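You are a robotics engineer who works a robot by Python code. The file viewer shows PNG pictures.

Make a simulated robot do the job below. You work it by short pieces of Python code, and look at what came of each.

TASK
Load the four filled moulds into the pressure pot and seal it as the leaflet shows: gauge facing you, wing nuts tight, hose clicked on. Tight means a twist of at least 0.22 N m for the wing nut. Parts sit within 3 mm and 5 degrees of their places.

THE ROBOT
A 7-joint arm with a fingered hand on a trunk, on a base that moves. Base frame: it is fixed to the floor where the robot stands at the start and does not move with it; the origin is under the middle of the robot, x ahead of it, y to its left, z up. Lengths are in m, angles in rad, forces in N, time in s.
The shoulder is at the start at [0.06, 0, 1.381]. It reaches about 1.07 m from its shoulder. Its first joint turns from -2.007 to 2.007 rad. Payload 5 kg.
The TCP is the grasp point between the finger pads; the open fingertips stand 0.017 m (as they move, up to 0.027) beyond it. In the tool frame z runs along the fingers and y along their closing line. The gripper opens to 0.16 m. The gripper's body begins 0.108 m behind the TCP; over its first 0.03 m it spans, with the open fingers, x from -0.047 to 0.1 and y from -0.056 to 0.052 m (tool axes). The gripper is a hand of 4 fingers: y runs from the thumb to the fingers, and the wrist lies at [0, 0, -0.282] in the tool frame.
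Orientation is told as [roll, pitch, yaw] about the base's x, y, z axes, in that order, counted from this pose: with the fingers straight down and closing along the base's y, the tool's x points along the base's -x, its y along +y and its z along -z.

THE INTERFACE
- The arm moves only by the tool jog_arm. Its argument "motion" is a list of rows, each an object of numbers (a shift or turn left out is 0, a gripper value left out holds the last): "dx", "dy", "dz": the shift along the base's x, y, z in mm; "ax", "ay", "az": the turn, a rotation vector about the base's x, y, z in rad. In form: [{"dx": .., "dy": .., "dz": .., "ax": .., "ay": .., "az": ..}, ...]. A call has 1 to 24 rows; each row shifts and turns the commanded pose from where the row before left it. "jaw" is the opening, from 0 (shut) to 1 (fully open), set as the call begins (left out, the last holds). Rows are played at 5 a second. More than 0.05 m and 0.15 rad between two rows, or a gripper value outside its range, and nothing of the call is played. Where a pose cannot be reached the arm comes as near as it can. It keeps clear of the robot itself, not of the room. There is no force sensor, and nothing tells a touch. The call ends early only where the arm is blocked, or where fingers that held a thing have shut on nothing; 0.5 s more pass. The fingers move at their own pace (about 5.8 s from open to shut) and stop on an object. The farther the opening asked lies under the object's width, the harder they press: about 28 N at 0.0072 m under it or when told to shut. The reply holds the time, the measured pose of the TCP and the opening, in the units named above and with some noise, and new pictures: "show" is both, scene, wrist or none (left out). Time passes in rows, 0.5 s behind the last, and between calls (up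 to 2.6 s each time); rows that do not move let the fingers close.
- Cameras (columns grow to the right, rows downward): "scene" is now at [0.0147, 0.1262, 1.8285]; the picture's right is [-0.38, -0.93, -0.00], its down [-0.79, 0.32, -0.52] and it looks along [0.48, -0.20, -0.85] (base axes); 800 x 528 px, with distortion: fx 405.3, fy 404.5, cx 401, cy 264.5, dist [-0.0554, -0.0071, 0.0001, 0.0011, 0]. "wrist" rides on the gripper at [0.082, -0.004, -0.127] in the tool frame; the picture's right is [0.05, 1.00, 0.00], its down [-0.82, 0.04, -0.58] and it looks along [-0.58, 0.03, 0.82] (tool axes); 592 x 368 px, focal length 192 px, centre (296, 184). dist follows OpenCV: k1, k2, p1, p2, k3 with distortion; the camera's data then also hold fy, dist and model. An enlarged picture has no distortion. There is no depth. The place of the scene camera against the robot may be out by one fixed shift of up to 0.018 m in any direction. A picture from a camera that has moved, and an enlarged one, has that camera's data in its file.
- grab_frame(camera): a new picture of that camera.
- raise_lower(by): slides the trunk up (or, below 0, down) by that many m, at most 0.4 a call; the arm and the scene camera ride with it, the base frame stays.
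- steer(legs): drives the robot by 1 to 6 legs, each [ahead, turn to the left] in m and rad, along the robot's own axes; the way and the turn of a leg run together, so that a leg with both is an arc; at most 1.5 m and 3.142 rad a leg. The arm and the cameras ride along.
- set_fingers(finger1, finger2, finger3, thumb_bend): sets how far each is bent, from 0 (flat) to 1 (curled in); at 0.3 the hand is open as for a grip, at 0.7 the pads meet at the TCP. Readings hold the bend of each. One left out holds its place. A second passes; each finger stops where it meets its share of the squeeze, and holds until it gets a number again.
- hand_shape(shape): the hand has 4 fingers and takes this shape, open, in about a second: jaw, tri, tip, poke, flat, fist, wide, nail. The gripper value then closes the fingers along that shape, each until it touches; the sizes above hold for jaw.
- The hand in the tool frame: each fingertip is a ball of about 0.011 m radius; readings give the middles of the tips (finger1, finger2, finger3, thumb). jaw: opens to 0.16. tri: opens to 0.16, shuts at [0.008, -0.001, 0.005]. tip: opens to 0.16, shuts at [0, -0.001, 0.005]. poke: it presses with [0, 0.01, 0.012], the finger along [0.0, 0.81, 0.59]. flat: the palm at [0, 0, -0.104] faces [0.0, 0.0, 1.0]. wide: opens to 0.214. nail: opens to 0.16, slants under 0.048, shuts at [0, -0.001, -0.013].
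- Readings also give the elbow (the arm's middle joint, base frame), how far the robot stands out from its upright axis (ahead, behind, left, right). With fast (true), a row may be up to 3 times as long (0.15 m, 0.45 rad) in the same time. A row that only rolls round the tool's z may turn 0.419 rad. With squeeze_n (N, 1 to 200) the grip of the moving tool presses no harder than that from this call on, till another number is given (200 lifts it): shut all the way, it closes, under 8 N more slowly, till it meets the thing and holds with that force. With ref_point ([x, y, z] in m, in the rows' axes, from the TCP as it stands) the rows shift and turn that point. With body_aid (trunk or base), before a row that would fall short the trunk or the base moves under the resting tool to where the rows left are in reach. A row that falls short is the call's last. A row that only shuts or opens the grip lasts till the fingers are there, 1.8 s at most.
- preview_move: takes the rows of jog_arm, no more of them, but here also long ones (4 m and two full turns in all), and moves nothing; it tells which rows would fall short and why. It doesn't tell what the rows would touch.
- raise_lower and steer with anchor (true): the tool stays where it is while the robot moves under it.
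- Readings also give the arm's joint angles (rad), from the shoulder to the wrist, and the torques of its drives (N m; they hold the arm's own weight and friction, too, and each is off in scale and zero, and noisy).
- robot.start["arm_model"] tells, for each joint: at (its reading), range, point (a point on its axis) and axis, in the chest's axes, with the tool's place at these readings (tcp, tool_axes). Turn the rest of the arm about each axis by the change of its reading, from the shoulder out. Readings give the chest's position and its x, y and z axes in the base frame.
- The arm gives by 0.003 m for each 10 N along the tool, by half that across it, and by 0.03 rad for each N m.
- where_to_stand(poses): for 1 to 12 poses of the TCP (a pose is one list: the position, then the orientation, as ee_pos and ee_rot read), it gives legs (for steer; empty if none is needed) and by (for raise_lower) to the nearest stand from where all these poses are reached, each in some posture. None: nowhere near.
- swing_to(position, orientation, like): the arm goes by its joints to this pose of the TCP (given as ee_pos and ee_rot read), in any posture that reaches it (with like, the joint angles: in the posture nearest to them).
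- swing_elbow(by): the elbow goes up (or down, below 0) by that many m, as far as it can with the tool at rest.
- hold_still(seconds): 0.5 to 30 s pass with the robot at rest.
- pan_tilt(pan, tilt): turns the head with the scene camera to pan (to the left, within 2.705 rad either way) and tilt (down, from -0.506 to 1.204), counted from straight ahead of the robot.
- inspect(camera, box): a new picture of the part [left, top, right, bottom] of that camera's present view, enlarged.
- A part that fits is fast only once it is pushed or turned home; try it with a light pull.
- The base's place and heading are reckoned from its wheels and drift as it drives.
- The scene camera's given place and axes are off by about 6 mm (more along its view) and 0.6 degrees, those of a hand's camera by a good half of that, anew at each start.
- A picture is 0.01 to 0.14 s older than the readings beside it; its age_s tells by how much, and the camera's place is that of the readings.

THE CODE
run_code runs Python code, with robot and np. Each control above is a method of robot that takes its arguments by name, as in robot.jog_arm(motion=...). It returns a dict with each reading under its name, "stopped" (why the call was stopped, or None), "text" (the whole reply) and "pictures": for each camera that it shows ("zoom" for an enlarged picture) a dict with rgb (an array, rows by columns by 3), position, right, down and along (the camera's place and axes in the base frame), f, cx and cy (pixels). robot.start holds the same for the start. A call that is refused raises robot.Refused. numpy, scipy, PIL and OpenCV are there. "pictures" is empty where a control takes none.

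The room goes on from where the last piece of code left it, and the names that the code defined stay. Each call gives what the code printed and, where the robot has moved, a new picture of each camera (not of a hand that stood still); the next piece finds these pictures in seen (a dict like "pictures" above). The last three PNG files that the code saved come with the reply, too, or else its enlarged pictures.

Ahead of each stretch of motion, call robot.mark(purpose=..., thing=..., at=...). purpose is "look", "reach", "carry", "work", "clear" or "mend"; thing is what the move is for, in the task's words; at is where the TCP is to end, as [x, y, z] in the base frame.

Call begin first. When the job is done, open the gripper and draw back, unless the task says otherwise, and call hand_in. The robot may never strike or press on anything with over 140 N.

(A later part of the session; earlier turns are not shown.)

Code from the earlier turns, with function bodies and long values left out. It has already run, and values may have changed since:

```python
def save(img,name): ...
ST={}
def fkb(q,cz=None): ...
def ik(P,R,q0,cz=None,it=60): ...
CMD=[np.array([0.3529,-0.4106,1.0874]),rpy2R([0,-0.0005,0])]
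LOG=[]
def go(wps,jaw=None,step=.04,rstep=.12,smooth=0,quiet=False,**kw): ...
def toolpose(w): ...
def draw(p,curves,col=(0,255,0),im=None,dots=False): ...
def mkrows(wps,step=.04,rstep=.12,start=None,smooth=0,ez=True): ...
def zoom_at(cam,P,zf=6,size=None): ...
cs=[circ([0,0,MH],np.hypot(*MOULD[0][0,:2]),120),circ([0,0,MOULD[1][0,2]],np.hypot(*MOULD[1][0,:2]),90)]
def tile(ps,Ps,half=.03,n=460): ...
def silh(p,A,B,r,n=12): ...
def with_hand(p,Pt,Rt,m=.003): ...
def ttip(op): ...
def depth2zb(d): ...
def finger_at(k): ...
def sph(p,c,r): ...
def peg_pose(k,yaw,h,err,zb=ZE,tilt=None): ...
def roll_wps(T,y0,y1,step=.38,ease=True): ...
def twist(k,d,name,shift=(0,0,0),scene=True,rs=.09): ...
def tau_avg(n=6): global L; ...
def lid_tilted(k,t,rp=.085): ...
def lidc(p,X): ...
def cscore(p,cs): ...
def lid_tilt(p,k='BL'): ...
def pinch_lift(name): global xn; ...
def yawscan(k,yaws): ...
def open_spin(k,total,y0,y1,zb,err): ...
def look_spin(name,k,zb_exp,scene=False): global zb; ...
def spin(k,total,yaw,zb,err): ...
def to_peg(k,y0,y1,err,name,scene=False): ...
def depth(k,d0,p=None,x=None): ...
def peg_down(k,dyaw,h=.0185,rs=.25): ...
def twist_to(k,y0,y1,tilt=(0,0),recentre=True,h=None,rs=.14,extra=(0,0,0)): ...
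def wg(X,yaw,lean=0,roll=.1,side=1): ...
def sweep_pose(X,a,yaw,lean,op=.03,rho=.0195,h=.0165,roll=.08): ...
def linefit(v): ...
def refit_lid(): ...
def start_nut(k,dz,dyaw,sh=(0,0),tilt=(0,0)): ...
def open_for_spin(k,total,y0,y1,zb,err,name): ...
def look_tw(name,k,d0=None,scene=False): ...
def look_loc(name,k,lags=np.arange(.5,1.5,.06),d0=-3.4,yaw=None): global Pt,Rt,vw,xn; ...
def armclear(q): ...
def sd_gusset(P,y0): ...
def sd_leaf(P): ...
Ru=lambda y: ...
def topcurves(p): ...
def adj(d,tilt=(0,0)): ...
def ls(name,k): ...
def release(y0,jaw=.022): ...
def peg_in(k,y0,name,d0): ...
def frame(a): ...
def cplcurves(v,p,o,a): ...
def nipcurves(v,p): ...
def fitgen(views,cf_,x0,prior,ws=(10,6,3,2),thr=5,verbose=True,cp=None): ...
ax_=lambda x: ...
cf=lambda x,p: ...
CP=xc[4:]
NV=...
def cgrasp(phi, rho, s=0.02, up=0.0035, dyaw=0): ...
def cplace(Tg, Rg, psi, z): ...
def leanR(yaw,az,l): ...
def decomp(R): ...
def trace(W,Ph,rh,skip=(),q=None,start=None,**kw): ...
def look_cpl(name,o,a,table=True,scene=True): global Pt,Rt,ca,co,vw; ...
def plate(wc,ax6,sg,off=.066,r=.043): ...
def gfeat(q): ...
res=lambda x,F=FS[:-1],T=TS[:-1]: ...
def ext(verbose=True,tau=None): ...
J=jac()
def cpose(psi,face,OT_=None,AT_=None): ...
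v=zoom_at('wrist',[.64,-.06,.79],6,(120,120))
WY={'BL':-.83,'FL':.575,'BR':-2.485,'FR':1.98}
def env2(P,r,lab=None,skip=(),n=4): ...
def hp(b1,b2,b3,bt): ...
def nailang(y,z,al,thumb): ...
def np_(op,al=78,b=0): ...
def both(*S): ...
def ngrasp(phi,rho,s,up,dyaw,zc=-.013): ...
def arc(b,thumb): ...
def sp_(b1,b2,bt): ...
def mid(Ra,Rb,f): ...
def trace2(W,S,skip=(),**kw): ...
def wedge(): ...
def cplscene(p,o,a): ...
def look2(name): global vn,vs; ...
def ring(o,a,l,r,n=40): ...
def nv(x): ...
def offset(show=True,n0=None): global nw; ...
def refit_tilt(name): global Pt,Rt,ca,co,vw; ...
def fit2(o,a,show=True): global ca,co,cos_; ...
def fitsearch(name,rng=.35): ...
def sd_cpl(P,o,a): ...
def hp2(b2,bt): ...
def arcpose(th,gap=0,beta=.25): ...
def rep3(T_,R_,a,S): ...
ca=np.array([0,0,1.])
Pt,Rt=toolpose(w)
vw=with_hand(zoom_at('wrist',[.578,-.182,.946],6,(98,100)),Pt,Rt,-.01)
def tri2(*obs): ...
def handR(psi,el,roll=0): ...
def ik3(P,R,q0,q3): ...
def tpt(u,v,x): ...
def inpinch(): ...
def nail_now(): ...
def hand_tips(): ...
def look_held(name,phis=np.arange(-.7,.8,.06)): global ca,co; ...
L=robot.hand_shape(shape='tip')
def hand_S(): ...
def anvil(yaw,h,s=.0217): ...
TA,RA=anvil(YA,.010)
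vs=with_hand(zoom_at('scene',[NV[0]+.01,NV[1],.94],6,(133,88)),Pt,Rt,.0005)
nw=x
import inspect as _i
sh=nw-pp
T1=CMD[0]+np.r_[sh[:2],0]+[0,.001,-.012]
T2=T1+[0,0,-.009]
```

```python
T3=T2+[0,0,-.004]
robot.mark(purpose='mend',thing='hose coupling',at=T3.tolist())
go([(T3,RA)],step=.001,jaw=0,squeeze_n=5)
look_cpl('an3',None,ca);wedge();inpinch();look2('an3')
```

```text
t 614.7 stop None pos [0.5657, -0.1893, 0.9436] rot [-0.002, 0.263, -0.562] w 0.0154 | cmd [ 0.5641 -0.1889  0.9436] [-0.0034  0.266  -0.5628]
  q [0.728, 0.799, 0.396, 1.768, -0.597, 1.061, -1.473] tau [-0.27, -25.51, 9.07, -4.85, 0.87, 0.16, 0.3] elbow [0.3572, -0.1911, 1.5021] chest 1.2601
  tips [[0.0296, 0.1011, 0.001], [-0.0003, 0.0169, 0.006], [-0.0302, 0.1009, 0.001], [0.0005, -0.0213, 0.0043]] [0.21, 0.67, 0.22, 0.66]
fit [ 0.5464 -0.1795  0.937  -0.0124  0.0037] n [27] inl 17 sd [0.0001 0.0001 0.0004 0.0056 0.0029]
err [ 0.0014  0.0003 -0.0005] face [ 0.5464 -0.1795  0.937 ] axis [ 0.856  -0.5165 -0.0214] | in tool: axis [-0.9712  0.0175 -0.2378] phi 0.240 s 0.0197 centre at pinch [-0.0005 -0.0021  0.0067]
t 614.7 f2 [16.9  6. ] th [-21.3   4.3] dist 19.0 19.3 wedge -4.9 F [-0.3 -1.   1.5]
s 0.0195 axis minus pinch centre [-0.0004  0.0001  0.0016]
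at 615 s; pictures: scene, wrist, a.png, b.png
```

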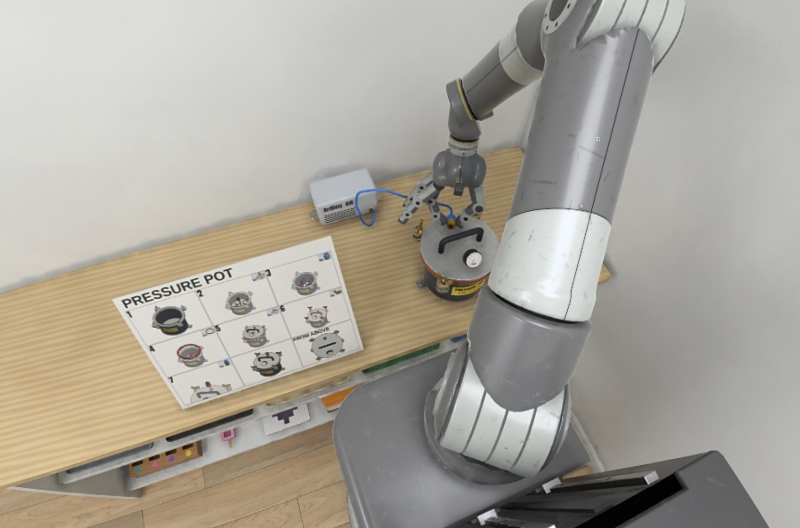

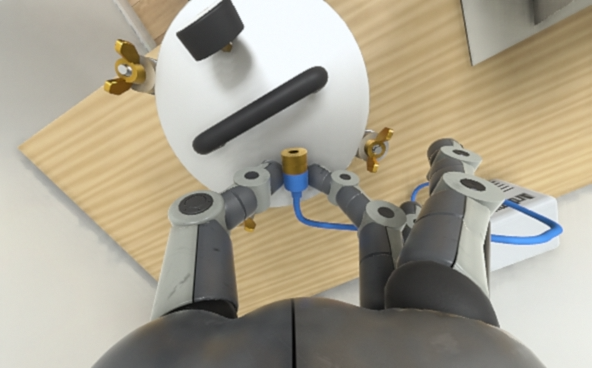

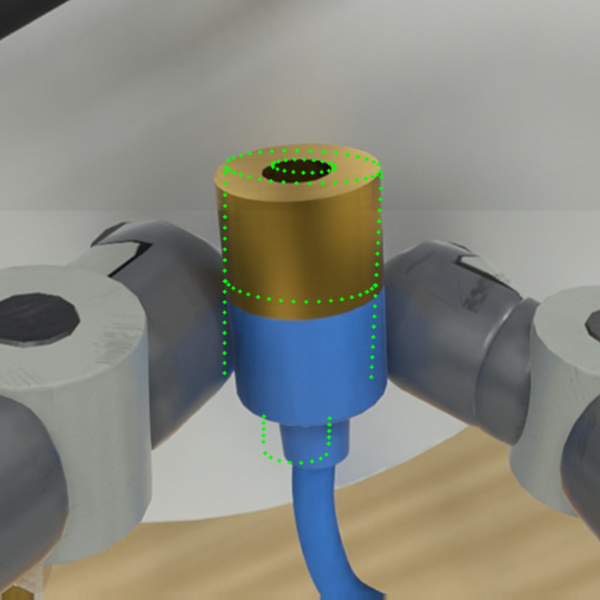

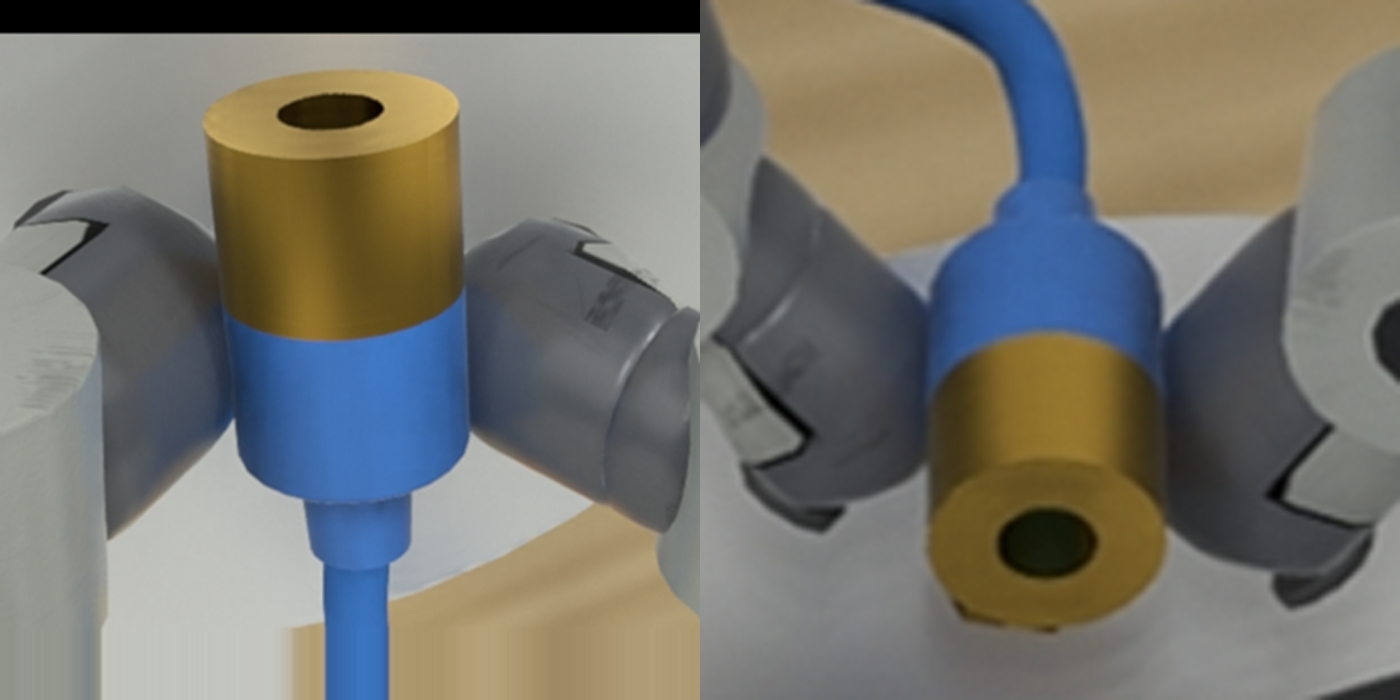

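```python
def look_any(name,pc,a0,dz=(-.003,0,.003),span=.25):
    # search over tilt and shift about the pinch centre, then fit
    ref=robot.grab_frame(camera='wrist')['pictures']['wrist'];P_,R_=toolpose(ref)
    v=with_hand(zoom_at('wrist',pc,6,(98,100)),P_,R_,.0005);F=frame(a0);C=[]
    for i in np.arange(-span,span+.01,span/3):
      for j in np.arange(-span,span+.01,span/3):
        a=a0+F[:,:2]@[i,j];a/=np.linalg.norm(a)
        for k in dz:
          for x in (-.002,-.001,0,.001,.002):
            for y in (-.003,-.0015,0,.0015,.003):
                C.append((pc-a*.021+v['along']*k+v['right']*x+v['down']*y,a))
    sc=cscore(v,[cplcurves(CP,v,*c) for c in C]);o,a=C[int(sc.argmax())]
    look_cpl(name,o,a)
import time;t0=time.time()
look_any('an3',np.array([0.5640,-0.1895,0.9438]),np.array([.857,-.515,-.05]),dz=(0,),span=.18);print(time.time()-t0)
wedge();inpinch()
```

```text
fit [ 0.5449 -0.1797  0.9466  0.0569 -0.043 ] n [112] inl 93 sd [0.     0.     0.0001 0.0016 0.0013]
err [ 0.0014  0.0003 -0.0005] face [ 0.5449 -0.1797  0.9466] axis [ 0.8903 -0.4292 -0.152 ] | in tool: axis [-0.9881  0.11   -0.1074] phi 0.108 s 0.0221 centre at pinch [ 0.0004 -0.001   0.    ]
5.207276821136475
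t 614.7 f2 [16.9  6. ] th [-21.3   4.3] dist 18.8 20.6 wedge 15.3 F [-0.3 -1.   1.5]
s 0.0218 axis minus pinch centre [ 0.0007  0.0012 -0.0051]
at 615 s; pictures: a.png
```

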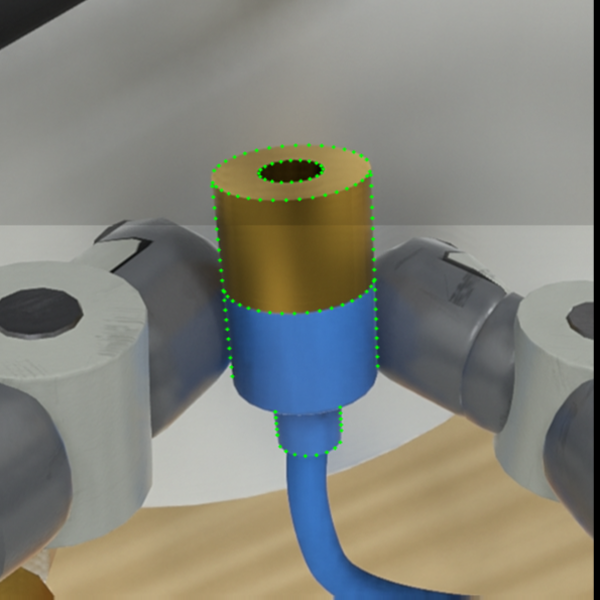

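```python
OT=Rt.T@(co-Pt);AT=Rt.T@ca;S6=hand_S()
print(OT,AT)
for psi in np.arange(.6,1.6,.07):
    T_,R_=cpose(psi,[NV[0],NV[1],.9205])
    print(round(psi,2),T_.round(3),env2(S6[0]@R_.T+T_,S6[1],S6[2],('nipple',),4))
```

```text
[ 0.0223 -0.0034  0.0024] [-0.9881  0.11   -0.1074]
0.6 [ 0.565 -0.19   0.943] [(-6, 'nutBL', 'd4.0.5'), (5, 'wallB', 'b20'), (12, 'pot', 'd4.2.5'), (13, 'earBL', 'd4.1.1')]
0.67 [ 0.565 -0.19   0.943] [(-6, 'nutBL', 'd4.0.4'), (12, 'pot', 'd4.2.5'), (13, 'earBL', 'd4.0.5'), (17, 'wallB', 'b20')]
0.74 [ 0.565 -0.19   0.943] [(-7, 'nutBL', 'd4.0.4'), (12, 'pot', 'd4.2.5'), (14, 'earBL', 'd4.0.5'), (18, 'comp', 'b20')]
0.81 [ 0.565 -0.19   0.943] [(-6, 'nutBL', 'd4.0.3'), (12, 'pot', 'd4.2.5'), (14, 'earBL', 'd4.0.4'), (20, 'comp', 'b20')]
0.88 [ 0.565 -0.19   0.943] [(-6, 'nutBL', 'd4.0.3'), (12, 'pot', 'd4.2.5'), (15, 'earBL', 'd4.0.4'), (20, 'handle', 'd4.1.3')]
0.95 [ 0.565 -0.19   0.943] [(-4, 'nutBL', 'd4.0.3'), (12, 'pot', 'd4.2.5'), (17, 'earBL', 'd4.0.3'), (17, 'handle', 'd4.1.3')]
1.02 [ 0.565 -0.19   0.943] [(-3, 'nutBL', 'd4.0.2'), (12, 'pot', 'd4.2.5'), (13, 'handle', 'd4.1.2'), (18, 'earBL', 'd4.0.3')]
1.09 [ 0.565 -0.189  0.943] [(0, 'nutBL', 'd4.0.2'), (9, 'handle', 'd4.1.2'), (12, 'pot', 'd4.2.5'), (20, 'earBL', 'd4.0.2')]
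1.16 [ 0.565 -0.189  0.943] [(4, 'nutBL', 'd4.0.2'), (5, 'handle', 'd4.1.1'), (12, 'pot', 'd4.2.5'), (22, 'earBL', 'b14')]
1.23 [ 0.566 -0.189  0.943] [(1, 'handle', 'd4.1.1'), (8, 'nutBL', 'd4.0.1'), (12, 'pot', 'd4.2.5'), (19, 'earBL', 'b14')]
1.3 [ 0.566 -0.189  0.943] [(-4, 'handle', 'd4.1.1'), (12, 'nutBL', 'd4.0.1'), (12, 'pot', 'd4.2.5'), (18, 'earBL', 'b14')]
1.37 [ 0.566 -0.189  0.943] [(-8, 'handle', 'd4.1.1'), (9, 'leaf', 'b20'), (12, 'pot', 'd4.2.5'), (17, 'nutBL', 'd4.0.1')]
1.44 [ 0.566 -0.189  0.943] [(-13, 'handle', 'd4.0.5'), (-8, 'leaf', 'b20'), (12, 'pot', 'd4.2.5'), (18, 'earBL', 'b14')]
1.51 [ 0.566 -0.189  0.943] [(-25, 'leaf', 'b20'), (-18, 'handle', 'd4.0.5'), (12, 'pot', 'd4.2.5'), (16, 'nutBL', 'd2.0.3')]
1.58 [ 0.566 -0.189  0.943] [(-42, 'leaf', 'b20'), (-18, 'handle', 'd4.0.5'), (12, 'pot', 'd4.2.5'), (13, 'nutBL', 'd2.0.4')]
at 615 s; pictures: none, as the robot has not moved
```

```python
T4=T3+[0.002,0,.014]
robot.mark(purpose='carry',thing='hose coupling',at=T4.tolist())
go([(T4,RA)],step=.002,jaw=0,squeeze_n=16)
look_cpl('an4',None,ca);wedge();inpinch()
```

```text
t 617.0 stop None pos [0.5664, -0.1883, 0.9592] rot [-0.002, 0.261, -0.562] w 0.0147 | cmd [ 0.5661 -0.1889  0.9576] [-0.0034  0.266  -0.5628]
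  q [0.731, 0.775, 0.403, 1.766, -0.593, 1.091, -1.489] tau [0.04, -25.06, 8.98, -6.63, 0.55, 0.35, 0.16] elbow [0.3513, -0.1854, 1.511] chest 1.2602
  tips [[0.0303, 0.0947, 0.0058], [-0.0002, 0.0156, 0.0061], [-0.0297, 0.0943, 0.0044], [0.0003, -0.0195, 0.0038]] [0.26, 0.67, 0.26, 0.66]
fit [ 0.5467 -0.1791  0.9634  0.0004  0.0182] n [103] inl 90 sd [0.     0.     0.0001 0.0015 0.0013]
err [0.001  0.0007 0.0018] face [ 0.5467 -0.1791  0.9634] axis [ 0.8822 -0.444  -0.1571] | in tool: axis [-0.9904  0.0925 -0.1028] phi 0.103 s 0.0221 centre at pinch [ 0.0004 -0.0011 -0.0003]
t 617.0 f2 [15.6  6.1] th [-19.5   3.8] dist 17.8 18.8 wedge 16.9 F [-0.1  0.1  0.2]
s 0.0218 axis minus pinch centre [ 0.0006  0.0008 -0.0053]
at 617 s; pictures: scene, wrist, a.png
```

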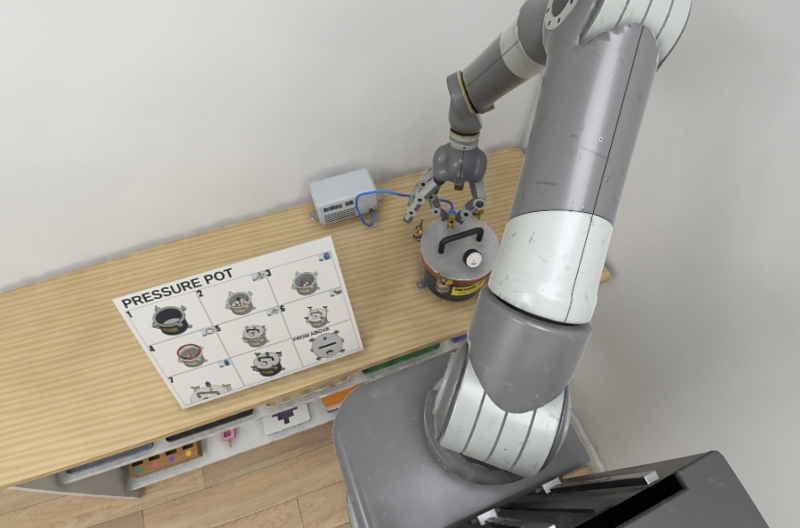

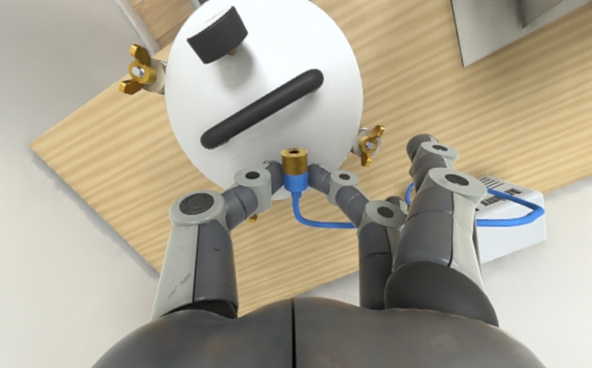

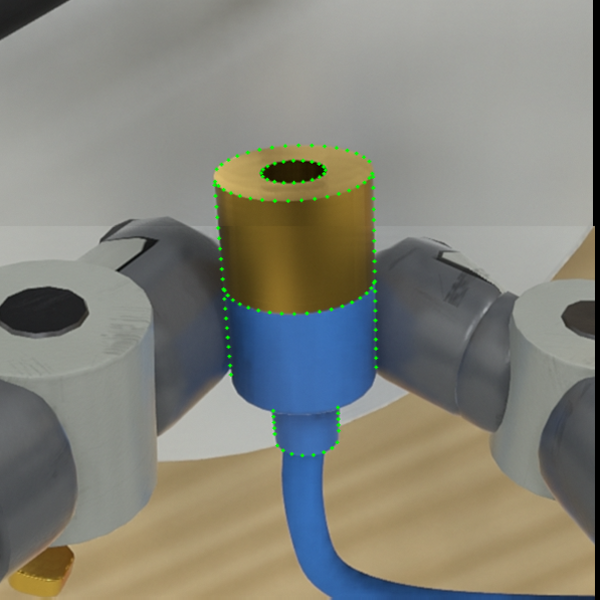

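```python
OT=Rt.T@(co-Pt);AT=Rt.T@ca;S6=hand_S()
for psi in np.arange(1.0,1.3,.04):
    T_,R_=cpose(psi,[NV[0],NV[1],.9205])
    print(round(psi,2),T_.round(3),env2(S6[0]@R_.T+T_,S6[1],S6[2],('nipple',),6),np.round(decomp(R_),2))
print(WY,decomp(RA))
```

```text
1.0 [ 0.565 -0.19   0.943] [(-3, 'nutBL', 'd4.0.2'), (13, 'pot', 'd4.2.5'), (15, 'handle', 'd4.1.2'), (18, 'earBL', 'd4.0.3'), (33, 'comp', 'b20'), (39, 'nutBR', 'd1.2.5')] [-2.23  1.    1.47]
1.04 [ 0.565 -0.19   0.943] [(-2, 'nutBL', 'd4.0.2'), (12, 'handle', 'd4.1.2'), (13, 'pot', 'd4.2.5'), (19, 'earBL', 'd4.0.3'), (38, 'comp', 'b20'), (40, 'nutBR', 'd2.2.3')] [-2.19  1.04  1.47]
1.08 [ 0.565 -0.19   0.943] [(0, 'nutBL', 'd4.0.2'), (10, 'handle', 'd4.1.2'), (13, 'pot', 'd4.2.5'), (20, 'earBL', 'd4.0.2'), (41, 'nutBR', 'd2.2.4'), (43, 'earBR', 'n2')] [-2.15  1.08  1.47]
1.12 [ 0.565 -0.19   0.943] [(2, 'nutBL', 'd4.0.2'), (8, 'handle', 'd4.1.1'), (13, 'pot', 'd4.2.5'), (21, 'earBL', 'd4.0.2'), (41, 'nutBR', 'd2.2.4'), (43, 'earBR', 'n2')] [-2.11  1.12  1.47]
1.16 [ 0.565 -0.19   0.943] [(4, 'nutBL', 'd4.0.2'), (5, 'handle', 'd4.1.1'), (13, 'pot', 'd4.2.5'), (21, 'earBL', 'b14'), (42, 'nutBR', 'd2.2.5'), (43, 'earBR', 'n2')] [-2.07  1.16  1.47]
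1.2 [ 0.565 -0.19   0.943] [(3, 'handle', 'd4.1.1'), (6, 'nutBL', 'd4.0.1'), (13, 'pot', 'd4.2.5'), (20, 'earBL', 'b14'), (42, 'nutBR', 'd2.2.5'), (43, 'earBR', 'n2')] [-2.03  1.2   1.47]
1.24 [ 0.566 -0.19   0.943] [(0, 'handle', 'd4.1.1'), (8, 'nutBL', 'd4.0.1'), (13, 'pot', 'd4.2.5'), (19, 'earBL', 'b14'), (41, 'leaf', 'b20'), (42, 'nutBR', 'd2.2.5')] [-1.99  1.24  1.47]
1.28 [ 0.566 -0.19   0.943] [(-2, 'handle', 'd4.1.1'), (11, 'nutBL', 'd4.0.1'), (13, 'pot', 'd4.2.5'), (18, 'earBL', 'b14'), (31, 'leaf', 'b20'), (43, 'nutBR', 'd2.2.5')] [-1.95  1.28  1.47]
{'BL': -0.83, 'FL': 0.575, 'BR': -2.485, 'FR': 1.98} (np.float64(-0.5623396689888165), np.float64(-0.55), np.float64(0.2660365457271285))
at 617 s; pictures: none, as the robot has not moved
```

```python
PSI=1.17
TH,RH=cpose(PSI,[NV[0],NV[1],.944])
W=[(np.array([.572,-.189,.985]),mid(RA,RH,.12)),(np.array([.575,-.189,1.0]),mid(RA,RH,.4)),(np.array([.570,-.189,.995]),mid(RA,RH,.8)),(TH,RH)]
trace2(W,S6,step=.02,rstep=.1)
rows,Ps,Rs=mkrows(W,.02,.1)
print(len(rows),robot.preview_move(motion=rows[:24])['text'])
```

```text
0 [ 0.566 -0.189  0.958] [(11, 'nipple', 'n2'), (19, 'nutBL', 'd1.2.5')] 298 [ 0.73  0.78  0.4   1.76 -0.6   1.1  -1.49] 
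1 [ 0.568 -0.189  0.967] [(17, 'nipple', 'n2'), (24, 'nutBL', 'd1.2.5')] 290 [ 0.69  0.73  0.38  1.8  -0.6   1.04 -1.38] 
2 [ 0.57  -0.189  0.976] [(25, 'nipple', 'n2'), (30, 'nutBL', 'd1.2.5')] 281 [ 0.65  0.68  0.35  1.85 -0.62  0.99 -1.27] 
3 [ 0.572 -0.189  0.985] [(34, 'nipple', 'n2'), (34, 'nutBL', 'd1.2.5')] 273 [ 0.6   0.64  0.32  1.88 -0.64  0.95 -1.15] 
4 [ 0.572 -0.189  0.987] [(32, 'nutBL', 'd1.2.5'), (35, 'nipple', 'n2')] 259 [ 0.54  0.61  0.28  1.92 -0.67  0.89 -1.01] 
5 [ 0.573 -0.189  0.989] [(31, 'nutBL', 'd1.2.5'), (37, 'nipple', 'n2')] 246 [ 0.47  0.59  0.23  1.95 -0.72  0.85 -0.87] 
6 [ 0.573 -0.189  0.991] [(30, 'nutBL', 'd1.2.5'), (38, 'nipple', 'n2')] 232 [ 0.4   0.57  0.18  1.98 -0.77  0.82 -0.73] 
7 [ 0.574 -0.189  0.994] [(30, 'nutBL', 'd1.2.5'), (40, 'nipple', 'n2')] 217 [ 0.32  0.56  0.12  2.   -0.83  0.81 -0.58] 
8 [ 0.574 -0.189  0.996] [(32, 'nutBL', 'd1.2.5'), (42, 'nipple', 'n2')] 203 [ 0.24  0.56  0.07  2.02 -0.9   0.8  -0.43] 
9 [ 0.575 -0.189  0.998] [(34, 'nutBL', 'd1.2.5'), (44, 'nipple', 'n2')] 188 [ 0.16  0.56  0.02  2.03 -0.96  0.81 -0.29] 
10 [ 0.575 -0.189  1.   ] [(37, 'nutBL', 'd1.2.5'), (47, 'handle', 'd4.2.5')] 173 [ 0.08  0.57 -0.03  2.04 -1.03  0.83 -0.16] 
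11 [ 0.574 -0.189  0.999] [(40, 'nutBL', 'd1.2.5'), (46, 'handle', 'd4.2.5')] 153 [ 0.    0.59 -0.08  2.04 -1.1   0.86 -0.02] 
12 [ 0.574 -0.189  0.999] [(43, 'nutBL', 'd1.2.3'), (45, 'handle', 'd4.2.5')] 134 [-0.07  0.63 -0.12  2.04 -1.15  0.9   0.11] 
13 [ 0.573 -0.189  0.998] [(44, 'handle', 'd4.2.5'), (46, 'nipple', 'n2')] 114 [-0.13  0.66 -0.16  2.03 -1.2   0.96  0.22] 
14 [ 0.573 -0.189  0.998] [(43, 'handle', 'd4.2.5'), (47, 'nipple', 'n2')] 95 [-0.19  0.7  -0.19  2.01 -1.23  1.01  0.31] 
15 [ 0.572 -0.189  0.997] [(42, 'handle', 'd4.2.5'), (47, 'nipple', 'n2')] 77 [-0.24  0.75 -0.21  1.99 -1.26  1.08  0.39] 
16 [ 0.572 -0.189  0.997] [(41, 'handle', 'd4.2.5'), (48, 'nipple', 'n2')] 60 [-0.28  0.8  -0.24  1.96 -1.27  1.14  0.45] 
17 [ 0.571 -0.189  0.996] [(40, 'handle', 'd4.2.5'), (40, 'leaf', 'b20')] 45 [-0.32  0.86 -0.26  1.92 -1.28  1.21  0.5 ] 
18 [ 0.571 -0.189  0.996] [(27, 'leaf', 'b20'), (38, 'handle', 'd4.2.5')] 32 [-0.35  0.91 -0.28  1.88 -1.28  1.29  0.54] 
19 [ 0.57  -0.189  0.995] [(18, 'leaf', 'b20'), (37, 'handle', 'd4.2.3')] 23 [-0.37  0.97 -0.3   1.83 -1.28  1.36  0.57] 
20 [ 0.569 -0.189  0.989] [(12, 'leaf', 'b20'), (31, 'handle', 'd4.1.4')] 17 [-0.39  1.04 -0.32  1.78 -1.28  1.43  0.6 ] 
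21 [ 0.568 -0.189  0.984] [(13, 'leaf', 'b20'), (24, 'handle', 'd4.1.2')] 12 [-0.41  1.1  -0.34  1.72 -1.27  1.49  0.62] 
22 [ 0.567 -0.189  0.978] [(17, 'handle', 'd4.1.2'), (20, 'leaf', 'b20')] 8 [-0.42  1.17 -0.36  1.66 -1.26  1.56  0.63] 
23 [ 0.566 -0.19   0.972] [(11, 'handle', 'd4.1.2'), (28, 'nipple', 'd4.2.5')] 4 [-0.42  1.24 -0.38  1.6  -1.25  1.64  0.63] 
24 [ 0.566 -0.19   0.969] [(8, 'handle', 'd4.1.2'), (25, 'nipple', 'd4.2.5')] 2 [-0.43  1.27 -0.39  1.56 -1.25  1.68  0.63] 
25 [ 0.566 -0.19   0.967] [(7, 'handle', 'd4.1.2'), (23, 'nipple', 'd4.2.5')] 1 [-0.43  1.3  -0.4   1.53 -1.25  1.71  0.63] 
26 [ 0.565 -0.19   0.967] [(7, 'handle', 'd4.1.2'), (22, 'nipple', 'd4.2.5')] 0 [-0.43  1.3  -0.4   1.53 -1.25  1.72  0.63] 
26 every row is in reach
fingertips at the last pose, as now bent (base frame): [[0.655, -0.227, 0.945], [0.578, -0.2, 0.969], [0.648, -0.231, 1.004], [0.546, -0.184, 0.967]]
at 617 s; pictures: scene, wrist
```

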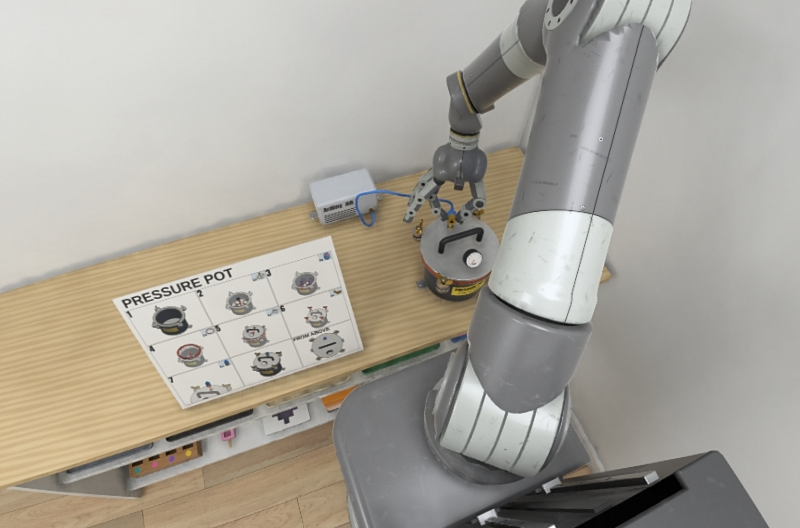

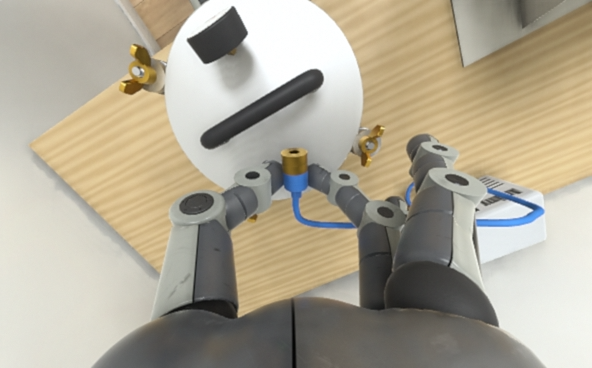

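```python
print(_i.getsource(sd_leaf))
for lg in LOG[-120:]:
    l=lg['L']
    if decomp(lg['cmd'][1])[2]>1.1: print(l['clock'],np.round(l['ee_pos'],3),np.round(decomp(lg['cmd'][1]),2),np.round(l['joint angles'],2),l['elbow'],armclear(l['joint angles']))
def follow(W,q=None):
    q=L['joint angles'] if q is None else q
    rows,Ps,Rr=mkrows(W,.02,.1)
    for T_,R_ in zip(Ps,Rr): q,e=ik(T_,R_,q,None)
    return q
for psi in (1.0,1.05,1.1,1.15):
    T_,R_=cpose(psi,[NV[0],NV[1],.921]);q=follow([(np.array([.572,-.189,1.]),mid(RA,R_,.5)),(T_,R_)]);print(psi,q.round(2),armclear(q),fkb(q,None)[2][3:].round(3).tolist())
J=fkb(L['joint angles'],None)[2];print(J)
v=zoom_at('scene',J[5]*.7+J[3]*.3,3,(266,176));
cs=[]
for rr in (.05,.075): cs+=silh(v,J[3],J[5],rr,20)
save(draw(v,cs,dots=True),'a.png')
```

```text
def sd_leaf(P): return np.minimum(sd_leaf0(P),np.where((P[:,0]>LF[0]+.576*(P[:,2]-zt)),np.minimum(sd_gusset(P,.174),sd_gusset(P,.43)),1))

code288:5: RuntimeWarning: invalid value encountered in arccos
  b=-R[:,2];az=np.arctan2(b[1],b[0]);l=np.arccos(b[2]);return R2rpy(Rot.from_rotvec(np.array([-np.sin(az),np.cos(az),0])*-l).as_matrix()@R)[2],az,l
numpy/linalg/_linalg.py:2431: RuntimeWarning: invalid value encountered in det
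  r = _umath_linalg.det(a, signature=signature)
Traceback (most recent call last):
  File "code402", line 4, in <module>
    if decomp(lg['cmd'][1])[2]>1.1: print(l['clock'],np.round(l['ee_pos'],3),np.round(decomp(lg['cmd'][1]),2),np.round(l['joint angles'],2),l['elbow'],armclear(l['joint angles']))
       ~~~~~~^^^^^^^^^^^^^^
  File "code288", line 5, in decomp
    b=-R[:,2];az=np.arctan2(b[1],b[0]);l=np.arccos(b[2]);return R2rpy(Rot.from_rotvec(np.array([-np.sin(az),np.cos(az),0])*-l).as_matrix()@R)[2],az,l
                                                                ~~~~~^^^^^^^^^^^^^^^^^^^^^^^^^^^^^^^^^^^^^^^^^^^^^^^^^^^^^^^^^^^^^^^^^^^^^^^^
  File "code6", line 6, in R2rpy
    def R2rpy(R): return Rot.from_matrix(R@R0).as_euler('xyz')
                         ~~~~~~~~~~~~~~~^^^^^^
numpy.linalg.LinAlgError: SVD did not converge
at 617 s; pictures: none, as the robot has not moved
```

```python
for lg in LOG[-120:]:
    l=lg['L']
    if lg['cmd'][1][2,2]>-.5: print(l['clock'],np.round(l['ee_pos'],3),np.round(decomp(lg['cmd'][1]),2),np.round(l['joint angles'],2),l['elbow'],armclear(l['joint angles']))
def follow(W,q=None):
    q=L['joint angles'] if q is None else q
    rows,Ps,Rr=mkrows(W,.02,.1)
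    for T_,R_ in zip(Ps,Rr): q,e=ik(T_,R_,q,None)
    return q
for psi in (1.0,1.05,1.1,1.15):
    T_,R_=cpose(psi,[NV[0],NV[1],.921]);q=follow([(np.array([.572,-.189,1.]),mid(RA,R_,.5)),(T_,R_)]);print(psi,q.round(2),armclear(q),fkb(q,None)[2][3:].round(3).tolist())
J=fkb(L['joint angles'],None)[2];print(J)
v=zoom_at('scene',J[5]*.7+J[3]*.3,3,(266,176));
cs=[]
for rr in (.05,.075): cs+=silh(v,J[3],J[5],rr,20)
save(draw(v,cs,dots=True),'a.png')
```

```text
523.1 [ 0.598 -0.159  1.004] [-2.13  0.98  1.2 ] [-0.53  1.25 -0.69  1.41 -0.78  1.69  0.18] [0.4591, 0.1722, 1.3538] 93
525.0 [ 0.57  -0.176  0.967] [-2.19  1.02  1.37] [-0.58  1.4  -0.7   1.44 -0.8   1.66  0.36] [0.459, 0.1918, 1.2964] 24
526.0 [ 0.566 -0.177  0.961] [-2.19  1.02  1.37] [-0.58  1.41 -0.7   1.44 -0.79  1.66  0.37] [0.4577, 0.1882, 1.295] 19
527.3 [ 0.57  -0.176  0.956] [-2.19  1.02  1.37] [-0.57  1.42 -0.7   1.41 -0.79  1.66  0.37] [0.4617, 0.1896, 1.2869] 17
530.9 [ 0.562 -0.168  0.953] [-2.19  1.02  1.37] [-0.59  1.42 -0.69  1.44 -0.78  1.66  0.38] [0.4568, 0.1942, 1.2898] 13
534.1 [ 0.565 -0.192  0.942] [-2.19  0.89  1.21] [-0.45  1.35 -0.65  1.4  -0.72  1.62  0.26] [0.4778, 0.1473, 1.3137] 51
536.5 [ 0.561 -0.185  0.95 ] [-2.19  0.89  1.21] [-0.47  1.33 -0.65  1.43 -0.72  1.62  0.26] [0.472, 0.1523, 1.3215] 53
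538.2 [ 0.557 -0.179  0.954] [-2.19  0.89  1.21] [-0.49  1.31 -0.65  1.45 -0.72  1.62  0.27] [0.467, 0.158, 1.3297] 52
1.0 [-0.37  1.42 -0.44  1.32 -1.17  1.88  0.48] 12 [[0.487, 0.126, 1.284], [0.583, 0.112, 1.194], [0.717, 0.046, 0.972], [0.679, -0.013, 0.965]]
1.05 [-0.39  1.4  -0.43  1.37 -1.17  1.82  0.52] 5 [[0.484, 0.133, 1.29], [0.577, 0.119, 1.198], [0.705, 0.053, 0.972], [0.67, -0.007, 0.965]]
1.1 [-0.41  1.39 -0.43  1.42 -1.18  1.77  0.57] -2 [[0.481, 0.141, 1.296], [0.571, 0.127, 1.201], [0.693, 0.06, 0.972], [0.661, -0.002, 0.965]]
1.15 [-0.43  1.37 -0.42  1.46 -1.19  1.71  0.62] -8 [[0.477, 0.148, 1.302], [0.565, 0.134, 1.204], [0.68, 0.066, 0.972], [0.651, 0.002, 0.965]]
[[ 0.12    0.0001  1.1603]
 [ 0.12    0.0001  1.2603]
 [ 0.1804 -0.0541  1.3432]
 [ 0.3512 -0.1864  1.5113]
 [ 0.4571 -0.2124  1.4372]
 [ 0.6271 -0.2267  1.2313]
 [ 0.6117 -0.2172  1.1637]]
at 617 s; pictures: a.png
```

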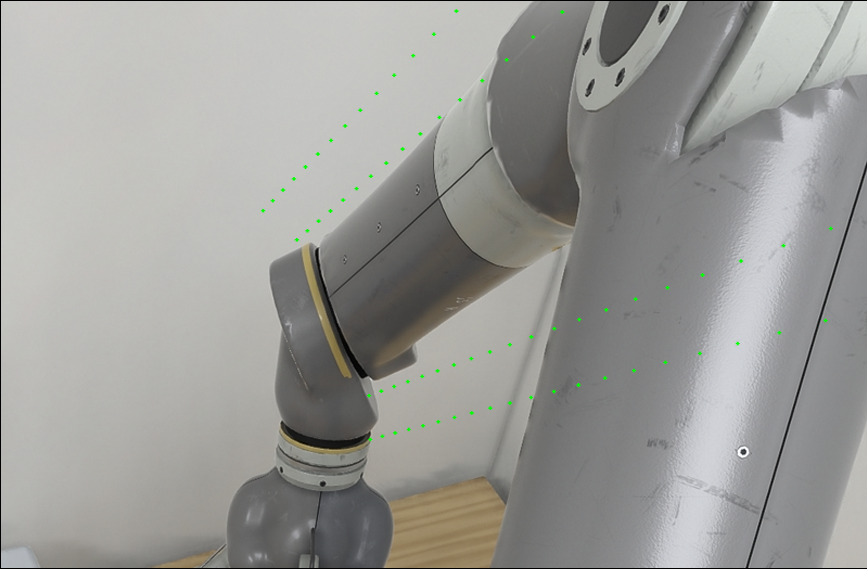

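```python
PSI=1.15
_,Rm=cpose(.98,[NV[0],NV[1],.944])
TH,RH=cpose(PSI,[NV[0],NV[1],.946])
W=[(np.array([.572,-.189,.982]),mid(RA,Rm,.12)),(np.array([.573,-.189,.992]),mid(RA,Rm,.4)),(np.array([.568,-.189,.985]),mid(RA,Rm,.85)),(TH,RH)]
trace2(W,S6,step=.02,rstep=.12)
```

```text
0 [ 0.566 -0.189  0.958] [(11, 'nipple', 'n2'), (19, 'nutBL', 'd1.2.5')] 298 [ 0.73  0.78  0.4   1.76 -0.6   1.1  -1.49] 
1 [ 0.568 -0.189  0.966] [(16, 'nipple', 'n2'), (23, 'nutBL', 'd1.2.5')] 289 [ 0.69  0.73  0.37  1.8  -0.6   1.04 -1.37] 
2 [ 0.57  -0.189  0.974] [(23, 'nipple', 'n2'), (28, 'nutBL', 'd1.2.5')] 279 [ 0.64  0.69  0.34  1.84 -0.62  1.   -1.25] 
3 [ 0.572 -0.189  0.982] [(31, 'nipple', 'n2'), (31, 'nutBL', 'd1.2.5')] 270 [ 0.58  0.65  0.3   1.87 -0.65  0.97 -1.13] 
4 [ 0.572 -0.189  0.984] [(28, 'nutBL', 'd1.2.5'), (32, 'nipple', 'n2')] 253 [ 0.51  0.62  0.25  1.9  -0.69  0.92 -0.97] 
5 [ 0.572 -0.189  0.985] [(26, 'nutBL', 'd1.2.5'), (32, 'nipple', 'n2')] 236 [ 0.42  0.61  0.19  1.93 -0.74  0.89 -0.8 ] 
6 [ 0.572 -0.189  0.987] [(26, 'nutBL', 'd1.2.5'), (33, 'nipple', 'n2')] 219 [ 0.33  0.6   0.13  1.96 -0.81  0.87 -0.64] 
7 [ 0.573 -0.189  0.989] [(27, 'nutBL', 'd1.2.5'), (35, 'nipple', 'n2')] 201 [ 0.24  0.6   0.07  1.97 -0.87  0.87 -0.47] 
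8 [ 0.573 -0.189  0.99 ] [(30, 'nutBL', 'd1.2.5'), (36, 'nipple', 'n2')] 184 [ 0.16  0.61  0.02  1.98 -0.94  0.89 -0.32] 
9 [ 0.573 -0.189  0.992] [(34, 'nutBL', 'd1.2.4'), (38, 'nipple', 'n2')] 166 [ 0.08  0.62 -0.03  1.98 -1.    0.93 -0.18] 
10 [ 0.572 -0.189  0.991] [(37, 'nipple', 'n2'), (38, 'nutBL', 'd1.2.3')] 145 [-0.    0.66 -0.08  1.97 -1.06  0.97 -0.04] 
11 [ 0.572 -0.189  0.99 ] [(37, 'nipple', 'n2'), (38, 'handle', 'd4.2.5')] 125 [-0.08  0.7  -0.12  1.95 -1.1   1.03  0.07] 
12 [ 0.571 -0.189  0.99 ] [(37, 'handle', 'd4.2.5'), (37, 'nipple', 'n2')] 106 [-0.14  0.75 -0.16  1.93 -1.14  1.09  0.17] 
13 [ 0.571 -0.189  0.989] [(36, 'handle', 'd4.2.5'), (38, 'nipple', 'n2')] 88 [-0.19  0.8  -0.19  1.89 -1.16  1.17  0.25] 
14 [ 0.57  -0.189  0.988] [(35, 'handle', 'd4.2.5'), (38, 'nipple', 'n2')] 73 [-0.24  0.86 -0.22  1.85 -1.17  1.25  0.32] 
15 [ 0.57  -0.189  0.987] [(33, 'handle', 'd4.2.5'), (39, 'nipple', 'n2')] 62 [-0.27  0.92 -0.25  1.8  -1.18  1.33  0.37] 
16 [ 0.569 -0.189  0.987] [(32, 'handle', 'd4.2.5'), (40, 'nipple', 'd2.2.5')] 55 [-0.31  0.98 -0.28  1.74 -1.19  1.41  0.41] 
17 [ 0.569 -0.189  0.986] [(31, 'handle', 'd4.2.5'), (40, 'nipple', 'd2.2.5')] 51 [-0.33  1.05 -0.31  1.68 -1.19  1.5   0.43] 
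18 [ 0.568 -0.189  0.985] [(29, 'handle', 'd4.2.5'), (41, 'nipple', 'd2.2.5')] 48 [-0.35  1.12 -0.34  1.61 -1.19  1.6   0.45] 
19 [ 0.567 -0.189  0.98 ] [(23, 'handle', 'd4.1.2'), (36, 'nipple', 'd4.2.5')] 33 [-0.38  1.18 -0.36  1.58 -1.2   1.64  0.51] 
20 [ 0.566 -0.19   0.974] [(15, 'handle', 'd4.1.2'), (30, 'nipple', 'd4.2.5')] 18 [-0.41  1.24 -0.39  1.55 -1.22  1.68  0.57] 
21 [ 0.566 -0.19   0.971] [(11, 'handle', 'd4.1.2'), (26, 'nipple', 'd4.2.5')] 11 [-0.42  1.28 -0.4   1.53 -1.23  1.71  0.59] 
22 [ 0.566 -0.19   0.969] [(9, 'handle', 'd4.1.2'), (25, 'nipple', 'd4.2.5')] 6 [-0.43  1.3  -0.41  1.52 -1.23  1.72  0.6 ] 
23 [ 0.565 -0.19   0.969] [(9, 'handle', 'd4.1.2'), (24, 'nipple', 'd4.2.5')] 4 [-0.43  1.31 -0.41  1.51 -1.23  1.73  0.61]
at 617 s; pictures: none, as the robot has not moved
```

```python
robot.mark(purpose='carry',thing='hose coupling',at=TH.tolist())
go(W[:3],step=.02,rstep=.12)
look_cpl('u1',None,ca);wedge();inpinch();print(armclear(L['joint angles']))
```

```text
t 621.5 stop None pos [0.5686, -0.188, 0.9856] rot [-0.339, -1.245, -1.658] w 0.0138 | cmd [ 0.568 -0.189  0.985] [-0.3259 -1.2431 -1.6754]
  q [-0.34, 1.117, -0.325, 1.613, -1.201, 1.609, 0.45] tau [-0.13, -28.55, -6.44, -2.9, -1.21, 0.72, 0.38] elbow [0.469, 0.1113, 1.3959] chest 1.2605
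  tips [[0.0298, 0.0939, 0.0052], [-0.0002, 0.0156, 0.0061], [-0.0302, 0.0941, 0.0049], [0.0003, -0.0194, 0.0044]] [0.27, 0.67, 0.27, 0.66]
fit [ 0.5677 -0.183   0.9631 -0.0219  0.0127] n [98] inl 84 sd [0.0001 0.0001 0.     0.0018 0.0015]
err [ 0.0018 -0.0013 -0.0008] face [ 0.5677 -0.183   0.9631] axis [ 0.0849 -0.2876  0.954 ] | in tool: axis [-0.9929  0.09   -0.0777] phi 0.078 s 0.0221 centre at pinch [ 0.0004 -0.0006 -0.0007]
t 621.5 f2 [15.6  6.1] th [-19.4   4.4] dist 17.5 19.4 wedge 19.1 F [-0.7  1.  -0.4]
s 0.0219 axis minus pinch centre [ 0.0006  0.0013 -0.0059]
48
at 621 s; pictures: scene, wrist, a.png
```

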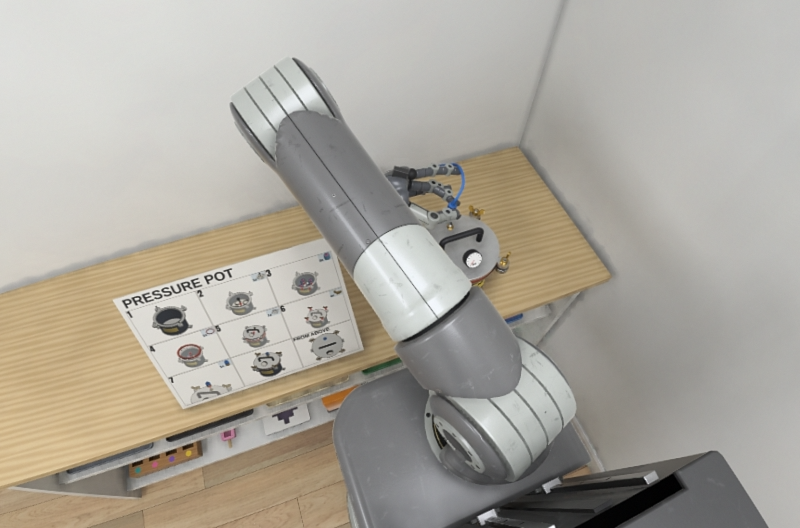

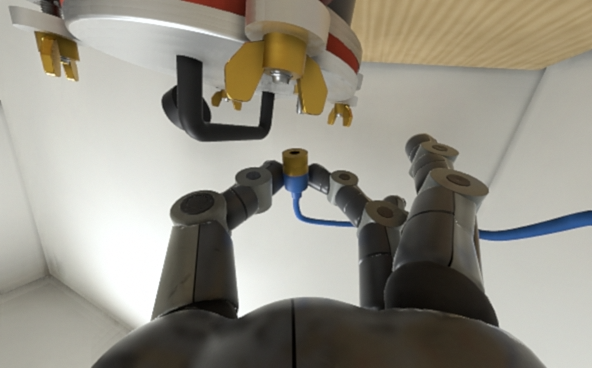

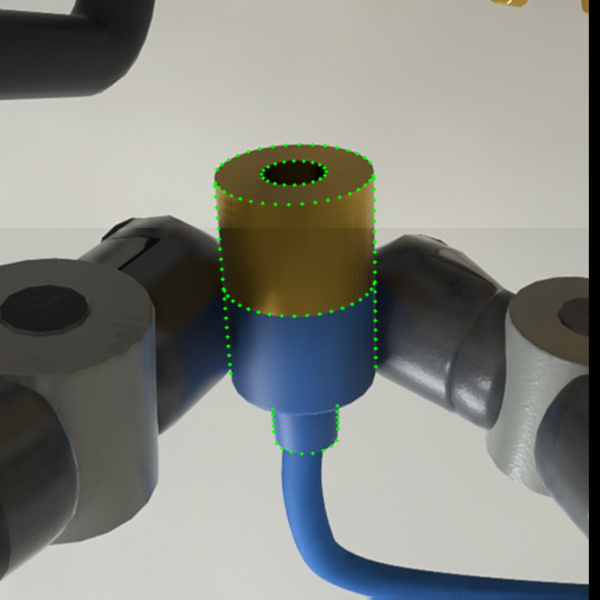

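```python
print(np.round(decomp(CMD[1]),3),np.round(decomp(Rt),3),vw['position'])
OT=Rt.T@(co-Pt);AT=Rt.T@ca;S6=hand_S()
PCt=OT+AT*.022
def pivoted(phi,ay=.09):
    a=np.array([-np.cos(phi),ay,-np.sin(phi)]);a/=np.linalg.norm(a);return PCt-a*.022,a
for phi in (.35,.45,.55):
  for psi in (.5,.6,.7,.8,.9):
    u=np.array([np.cos(psi),np.sin(psi),0]);out=[]
    for d,z in((.027,.9225),(.0138,.9225),(0,.9205)):
        T_,R_=cpose(psi,np.r_[NV[:2],z]-u*d,*pivoted(phi));out.append(env2(S6[0]@R_.T+T_,S6[1],S6[2],(),2))
    print(phi,psi,out)
```

```text
[-1.91   1.123  1.261] [-1.906  1.123  1.262] [ 0.6211 -0.0478  0.9425]
0.35 0.5 [[(1, 'earBR', 'd1.2.5'), (3, 'nutBR', 'd1.2.3')], [(3, 'earBR', 'd1.2.5'), (7, 'nutBR', 'd1.2.5')], [(4, 'nipple', 'd4.2.5'), (4, 'wallB', 'b20')]]
0.35 0.6 [[(3, 'earBR', 'd1.2.5'), (5, 'handle', 'd4.2.5')], [(8, 'earBR', 'd1.2.5'), (10, 'nipple', 'd4.2.5')], [(4, 'nipple', 'd4.2.5'), (5, 'nutBL', 'd4.0.5')]]
0.35 0.7 [[(6, 'handle', 'd4.2.5'), (8, 'earBR', 'd1.2.5')], [(10, 'nipple', 'd4.2.5'), (13, 'pot', 'd4.2.5')], [(4, 'nipple', 'd4.2.5'), (8, 'nutBL', 'd4.0.4')]]
0.35 0.8 [[(6, 'handle', 'd4.1.4'), (13, 'pot', 'd4.2.5')], [(10, 'nipple', 'd4.2.5'), (13, 'pot', 'd4.2.5')], [(3, 'nipple', 'd4.2.5'), (9, 'nutBL', 'd4.0.4')]]
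0.35 0.9 [[(3, 'handle', 'd4.0.5'), (13, 'nutBL', 'b12')], [(10, 'handle', 'd4.1.1'), (10, 'nipple', 'd4.2.5')], [(3, 'nipple', 'd4.2.5'), (11, 'pot', 'd4.2.5')]]
0.45 0.5 [[(1, 'earBR', 'd1.2.5'), (4, 'nutBR', 'd1.2.4')], [(4, 'earBR', 'd1.2.5'), (8, 'nutBR', 'd1.2.5')], [(3, 'nipple', 'd4.2.5'), (10, 'earBR', 'd1.2.5')]]
0.45 0.6 [[(4, 'earBR', 'd1.2.5'), (6, 'handle', 'd4.2.5')], [(9, 'earBR', 'd1.2.5'), (10, 'nipple', 'd4.2.5')], [(3, 'nipple', 'd4.2.5'), (10, 'nutBL', 'd4.0.5')]]
0.45 0.7 [[(6, 'handle', 'd4.2.3'), (9, 'earBR', 'd1.2.5')], [(10, 'nipple', 'd4.2.5'), (13, 'pot', 'd4.2.5')], [(3, 'nipple', 'd4.2.5'), (11, 'pot', 'd4.2.5')]]
0.45 0.8 [[(5, 'handle', 'd4.1.3'), (13, 'pot', 'd4.2.5')], [(10, 'nipple', 'd4.2.5'), (13, 'pot', 'd4.2.5')], [(3, 'nipple', 'd4.2.5'), (11, 'pot', 'd4.2.5')]]
0.45 0.9 [[(2, 'handle', 'd4.1.1'), (13, 'pot', 'd4.2.5')], [(10, 'handle', 'd4.1.2'), (10, 'nipple', 'd4.2.5')], [(3, 'nipple', 'd4.2.5'), (11, 'pot', 'd4.2.5')]]
0.55 0.5 [[(2, 'earBR', 'd1.2.5'), (4, 'nutBR', 'd1.2.4')], [(5, 'earBR', 'd1.2.5'), (9, 'nutBR', 'd1.2.5')], [(3, 'nipple', 'd4.2.5'), (10, 'pot', 'd4.2.5')]]
0.55 0.6 [[(5, 'earBR', 'd1.2.5'), (6, 'handle', 'd4.2.4')], [(10, 'earBR', 'd1.2.5'), (10, 'nipple', 'd4.2.5')], [(3, 'nipple', 'd4.2.5'), (10, 'pot', 'd4.2.5')]]
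0.55 0.7 [[(6, 'handle', 'd4.2.1'), (10, 'earBR', 'd1.2.5')], [(10, 'nipple', 'd4.2.5'), (12, 'pot', 'd4.2.5')], [(3, 'nipple', 'd4.2.5'), (10, 'pot', 'd4.2.5')]]
0.55 0.8 [[(4, 'handle', 'd4.1.3'), (12, 'pot', 'd4.2.5')], [(10, 'nipple', 'd4.2.5'), (12, 'pot', 'd4.2.5')], [(3, 'nipple', 'd4.2.5'), (10, 'pot', 'd4.2.5')]]
0.55 0.9 [[(1, 'handle', 'd4.1.1'), (12, 'pot', 'd4.2.5')], [(9, 'handle', 'd4.1.2'), (10, 'nipple', 'd4.2.5')], [(3, 'nipple', 'd4.2.5'), (10, 'pot', 'd4.2.5')]]
at 621 s; pictures: none, as the robot has not moved
```

```python
PSI=.76;u_=np.array([np.cos(PSI),np.sin(PSI),0]);e_=np.cross(u_,[0,0,1])
TB,RB=cpose(PSI,np.r_[NV[:2],.9228]-u_*.024,*pivoted(.42))
W=[(TB+[0,0,.011],RB)]
trace2(W,S6,step=.015,rstep=.12)
robot.mark(purpose='mend',thing='hose coupling',at=W[0][0].tolist())
go(W,step=.015)
look_cpl('u2',None,ca);wedge();inpinch();look2('u2')
```

```text
0 [ 0.568 -0.189  0.985] [(29, 'handle', 'd4.2.5'), (41, 'nipple', 'd2.2.5')] 48 [-0.34  1.12 -0.32  1.61 -1.2   1.61  0.45] 
1 [ 0.564 -0.193  0.979] [(22, 'handle', 'd4.2.5'), (36, 'nipple', 'd2.2.5')] 60 [-0.31  1.14 -0.33  1.57 -1.16  1.64  0.47] 
2 [ 0.56  -0.196  0.973] [(16, 'handle', 'd4.2.5'), (31, 'nipple', 'd4.2.5')] 71 [-0.28  1.15 -0.33  1.52 -1.12  1.67  0.49] 
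3 [ 0.555 -0.2    0.968] [(11, 'handle', 'd4.2.5'), (26, 'nutBR', 'd1.2.5')] 82 [-0.25  1.17 -0.33  1.49 -1.08  1.7   0.51] 
4 [ 0.551 -0.203  0.962] [(6, 'handle', 'd4.2.5'), (20, 'nutBR', 'd1.2.5')] 94 [-0.21  1.18 -0.33  1.45 -1.04  1.73  0.53] 
5 [ 0.549 -0.205  0.959] [(5, 'handle', 'd4.2.5'), (18, 'nutBR', 'd1.2.5')] 100 [-0.19  1.19 -0.33  1.43 -1.02  1.74  0.55] 
6 [ 0.548 -0.206  0.957] [(4, 'handle', 'd4.2.5'), (17, 'nutBR', 'd1.2.4')] 104 [-0.18  1.19 -0.33  1.42 -1.01  1.74  0.56] 
7 [ 0.547 -0.207  0.956] [(4, 'handle', 'd4.2.5'), (17, 'nutBR', 'd1.2.4')] 106 [-0.18  1.19 -0.33  1.42 -1.    1.75  0.56] 
t 623.3 stop None pos [0.5474, -0.2039, 0.9535] rot [0.192, -1.152, -2.589] w 0.0137 | cmd [ 0.547  -0.2065  0.956 ] [ 0.2172 -1.1419 -2.6197]
  q [-0.173, 1.194, -0.316, 1.417, -1.021, 1.756, 0.555] tau [2.02, -30.47, -8.2, -3.37, -1.77, 0.88, 0.7] elbow [0.4909, 0.0518, 1.3678] chest 1.2605
  tips [[0.0298, 0.0939, 0.0052], [-0.0002, 0.0156, 0.0061], [-0.0302, 0.0941, 0.0049], [-0.0003, -0.0188, 0.0027]] [0.27, 0.68, 0.27, 0.66]
fit [ 0.5546 -0.2001  0.9316  0.0075 -0.0046] n [81] inl 64 sd [0.0001 0.0001 0.     0.0017 0.0018]
err [ 0.002   0.0003 -0.0035] face [ 0.5546 -0.2001  0.9316] axis [-0.2265 -0.2243  0.9478] | in tool: axis [-0.9924  0.088  -0.0863] phi 0.087 s 0.0220 centre at pinch [ 0.0005 -0.0005 -0.0012]
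t 623.3 f2 [15.6  6.1] th [-18.8   2.7] dist 17.6 18.7 wedge 18.3 F [ 1.8  3.7 -2.9]
s 0.0222 axis minus pinch centre [ 0.0006  0.0011 -0.0056]
at 623 s; pictures: scene, wrist, a.png, b.png
```

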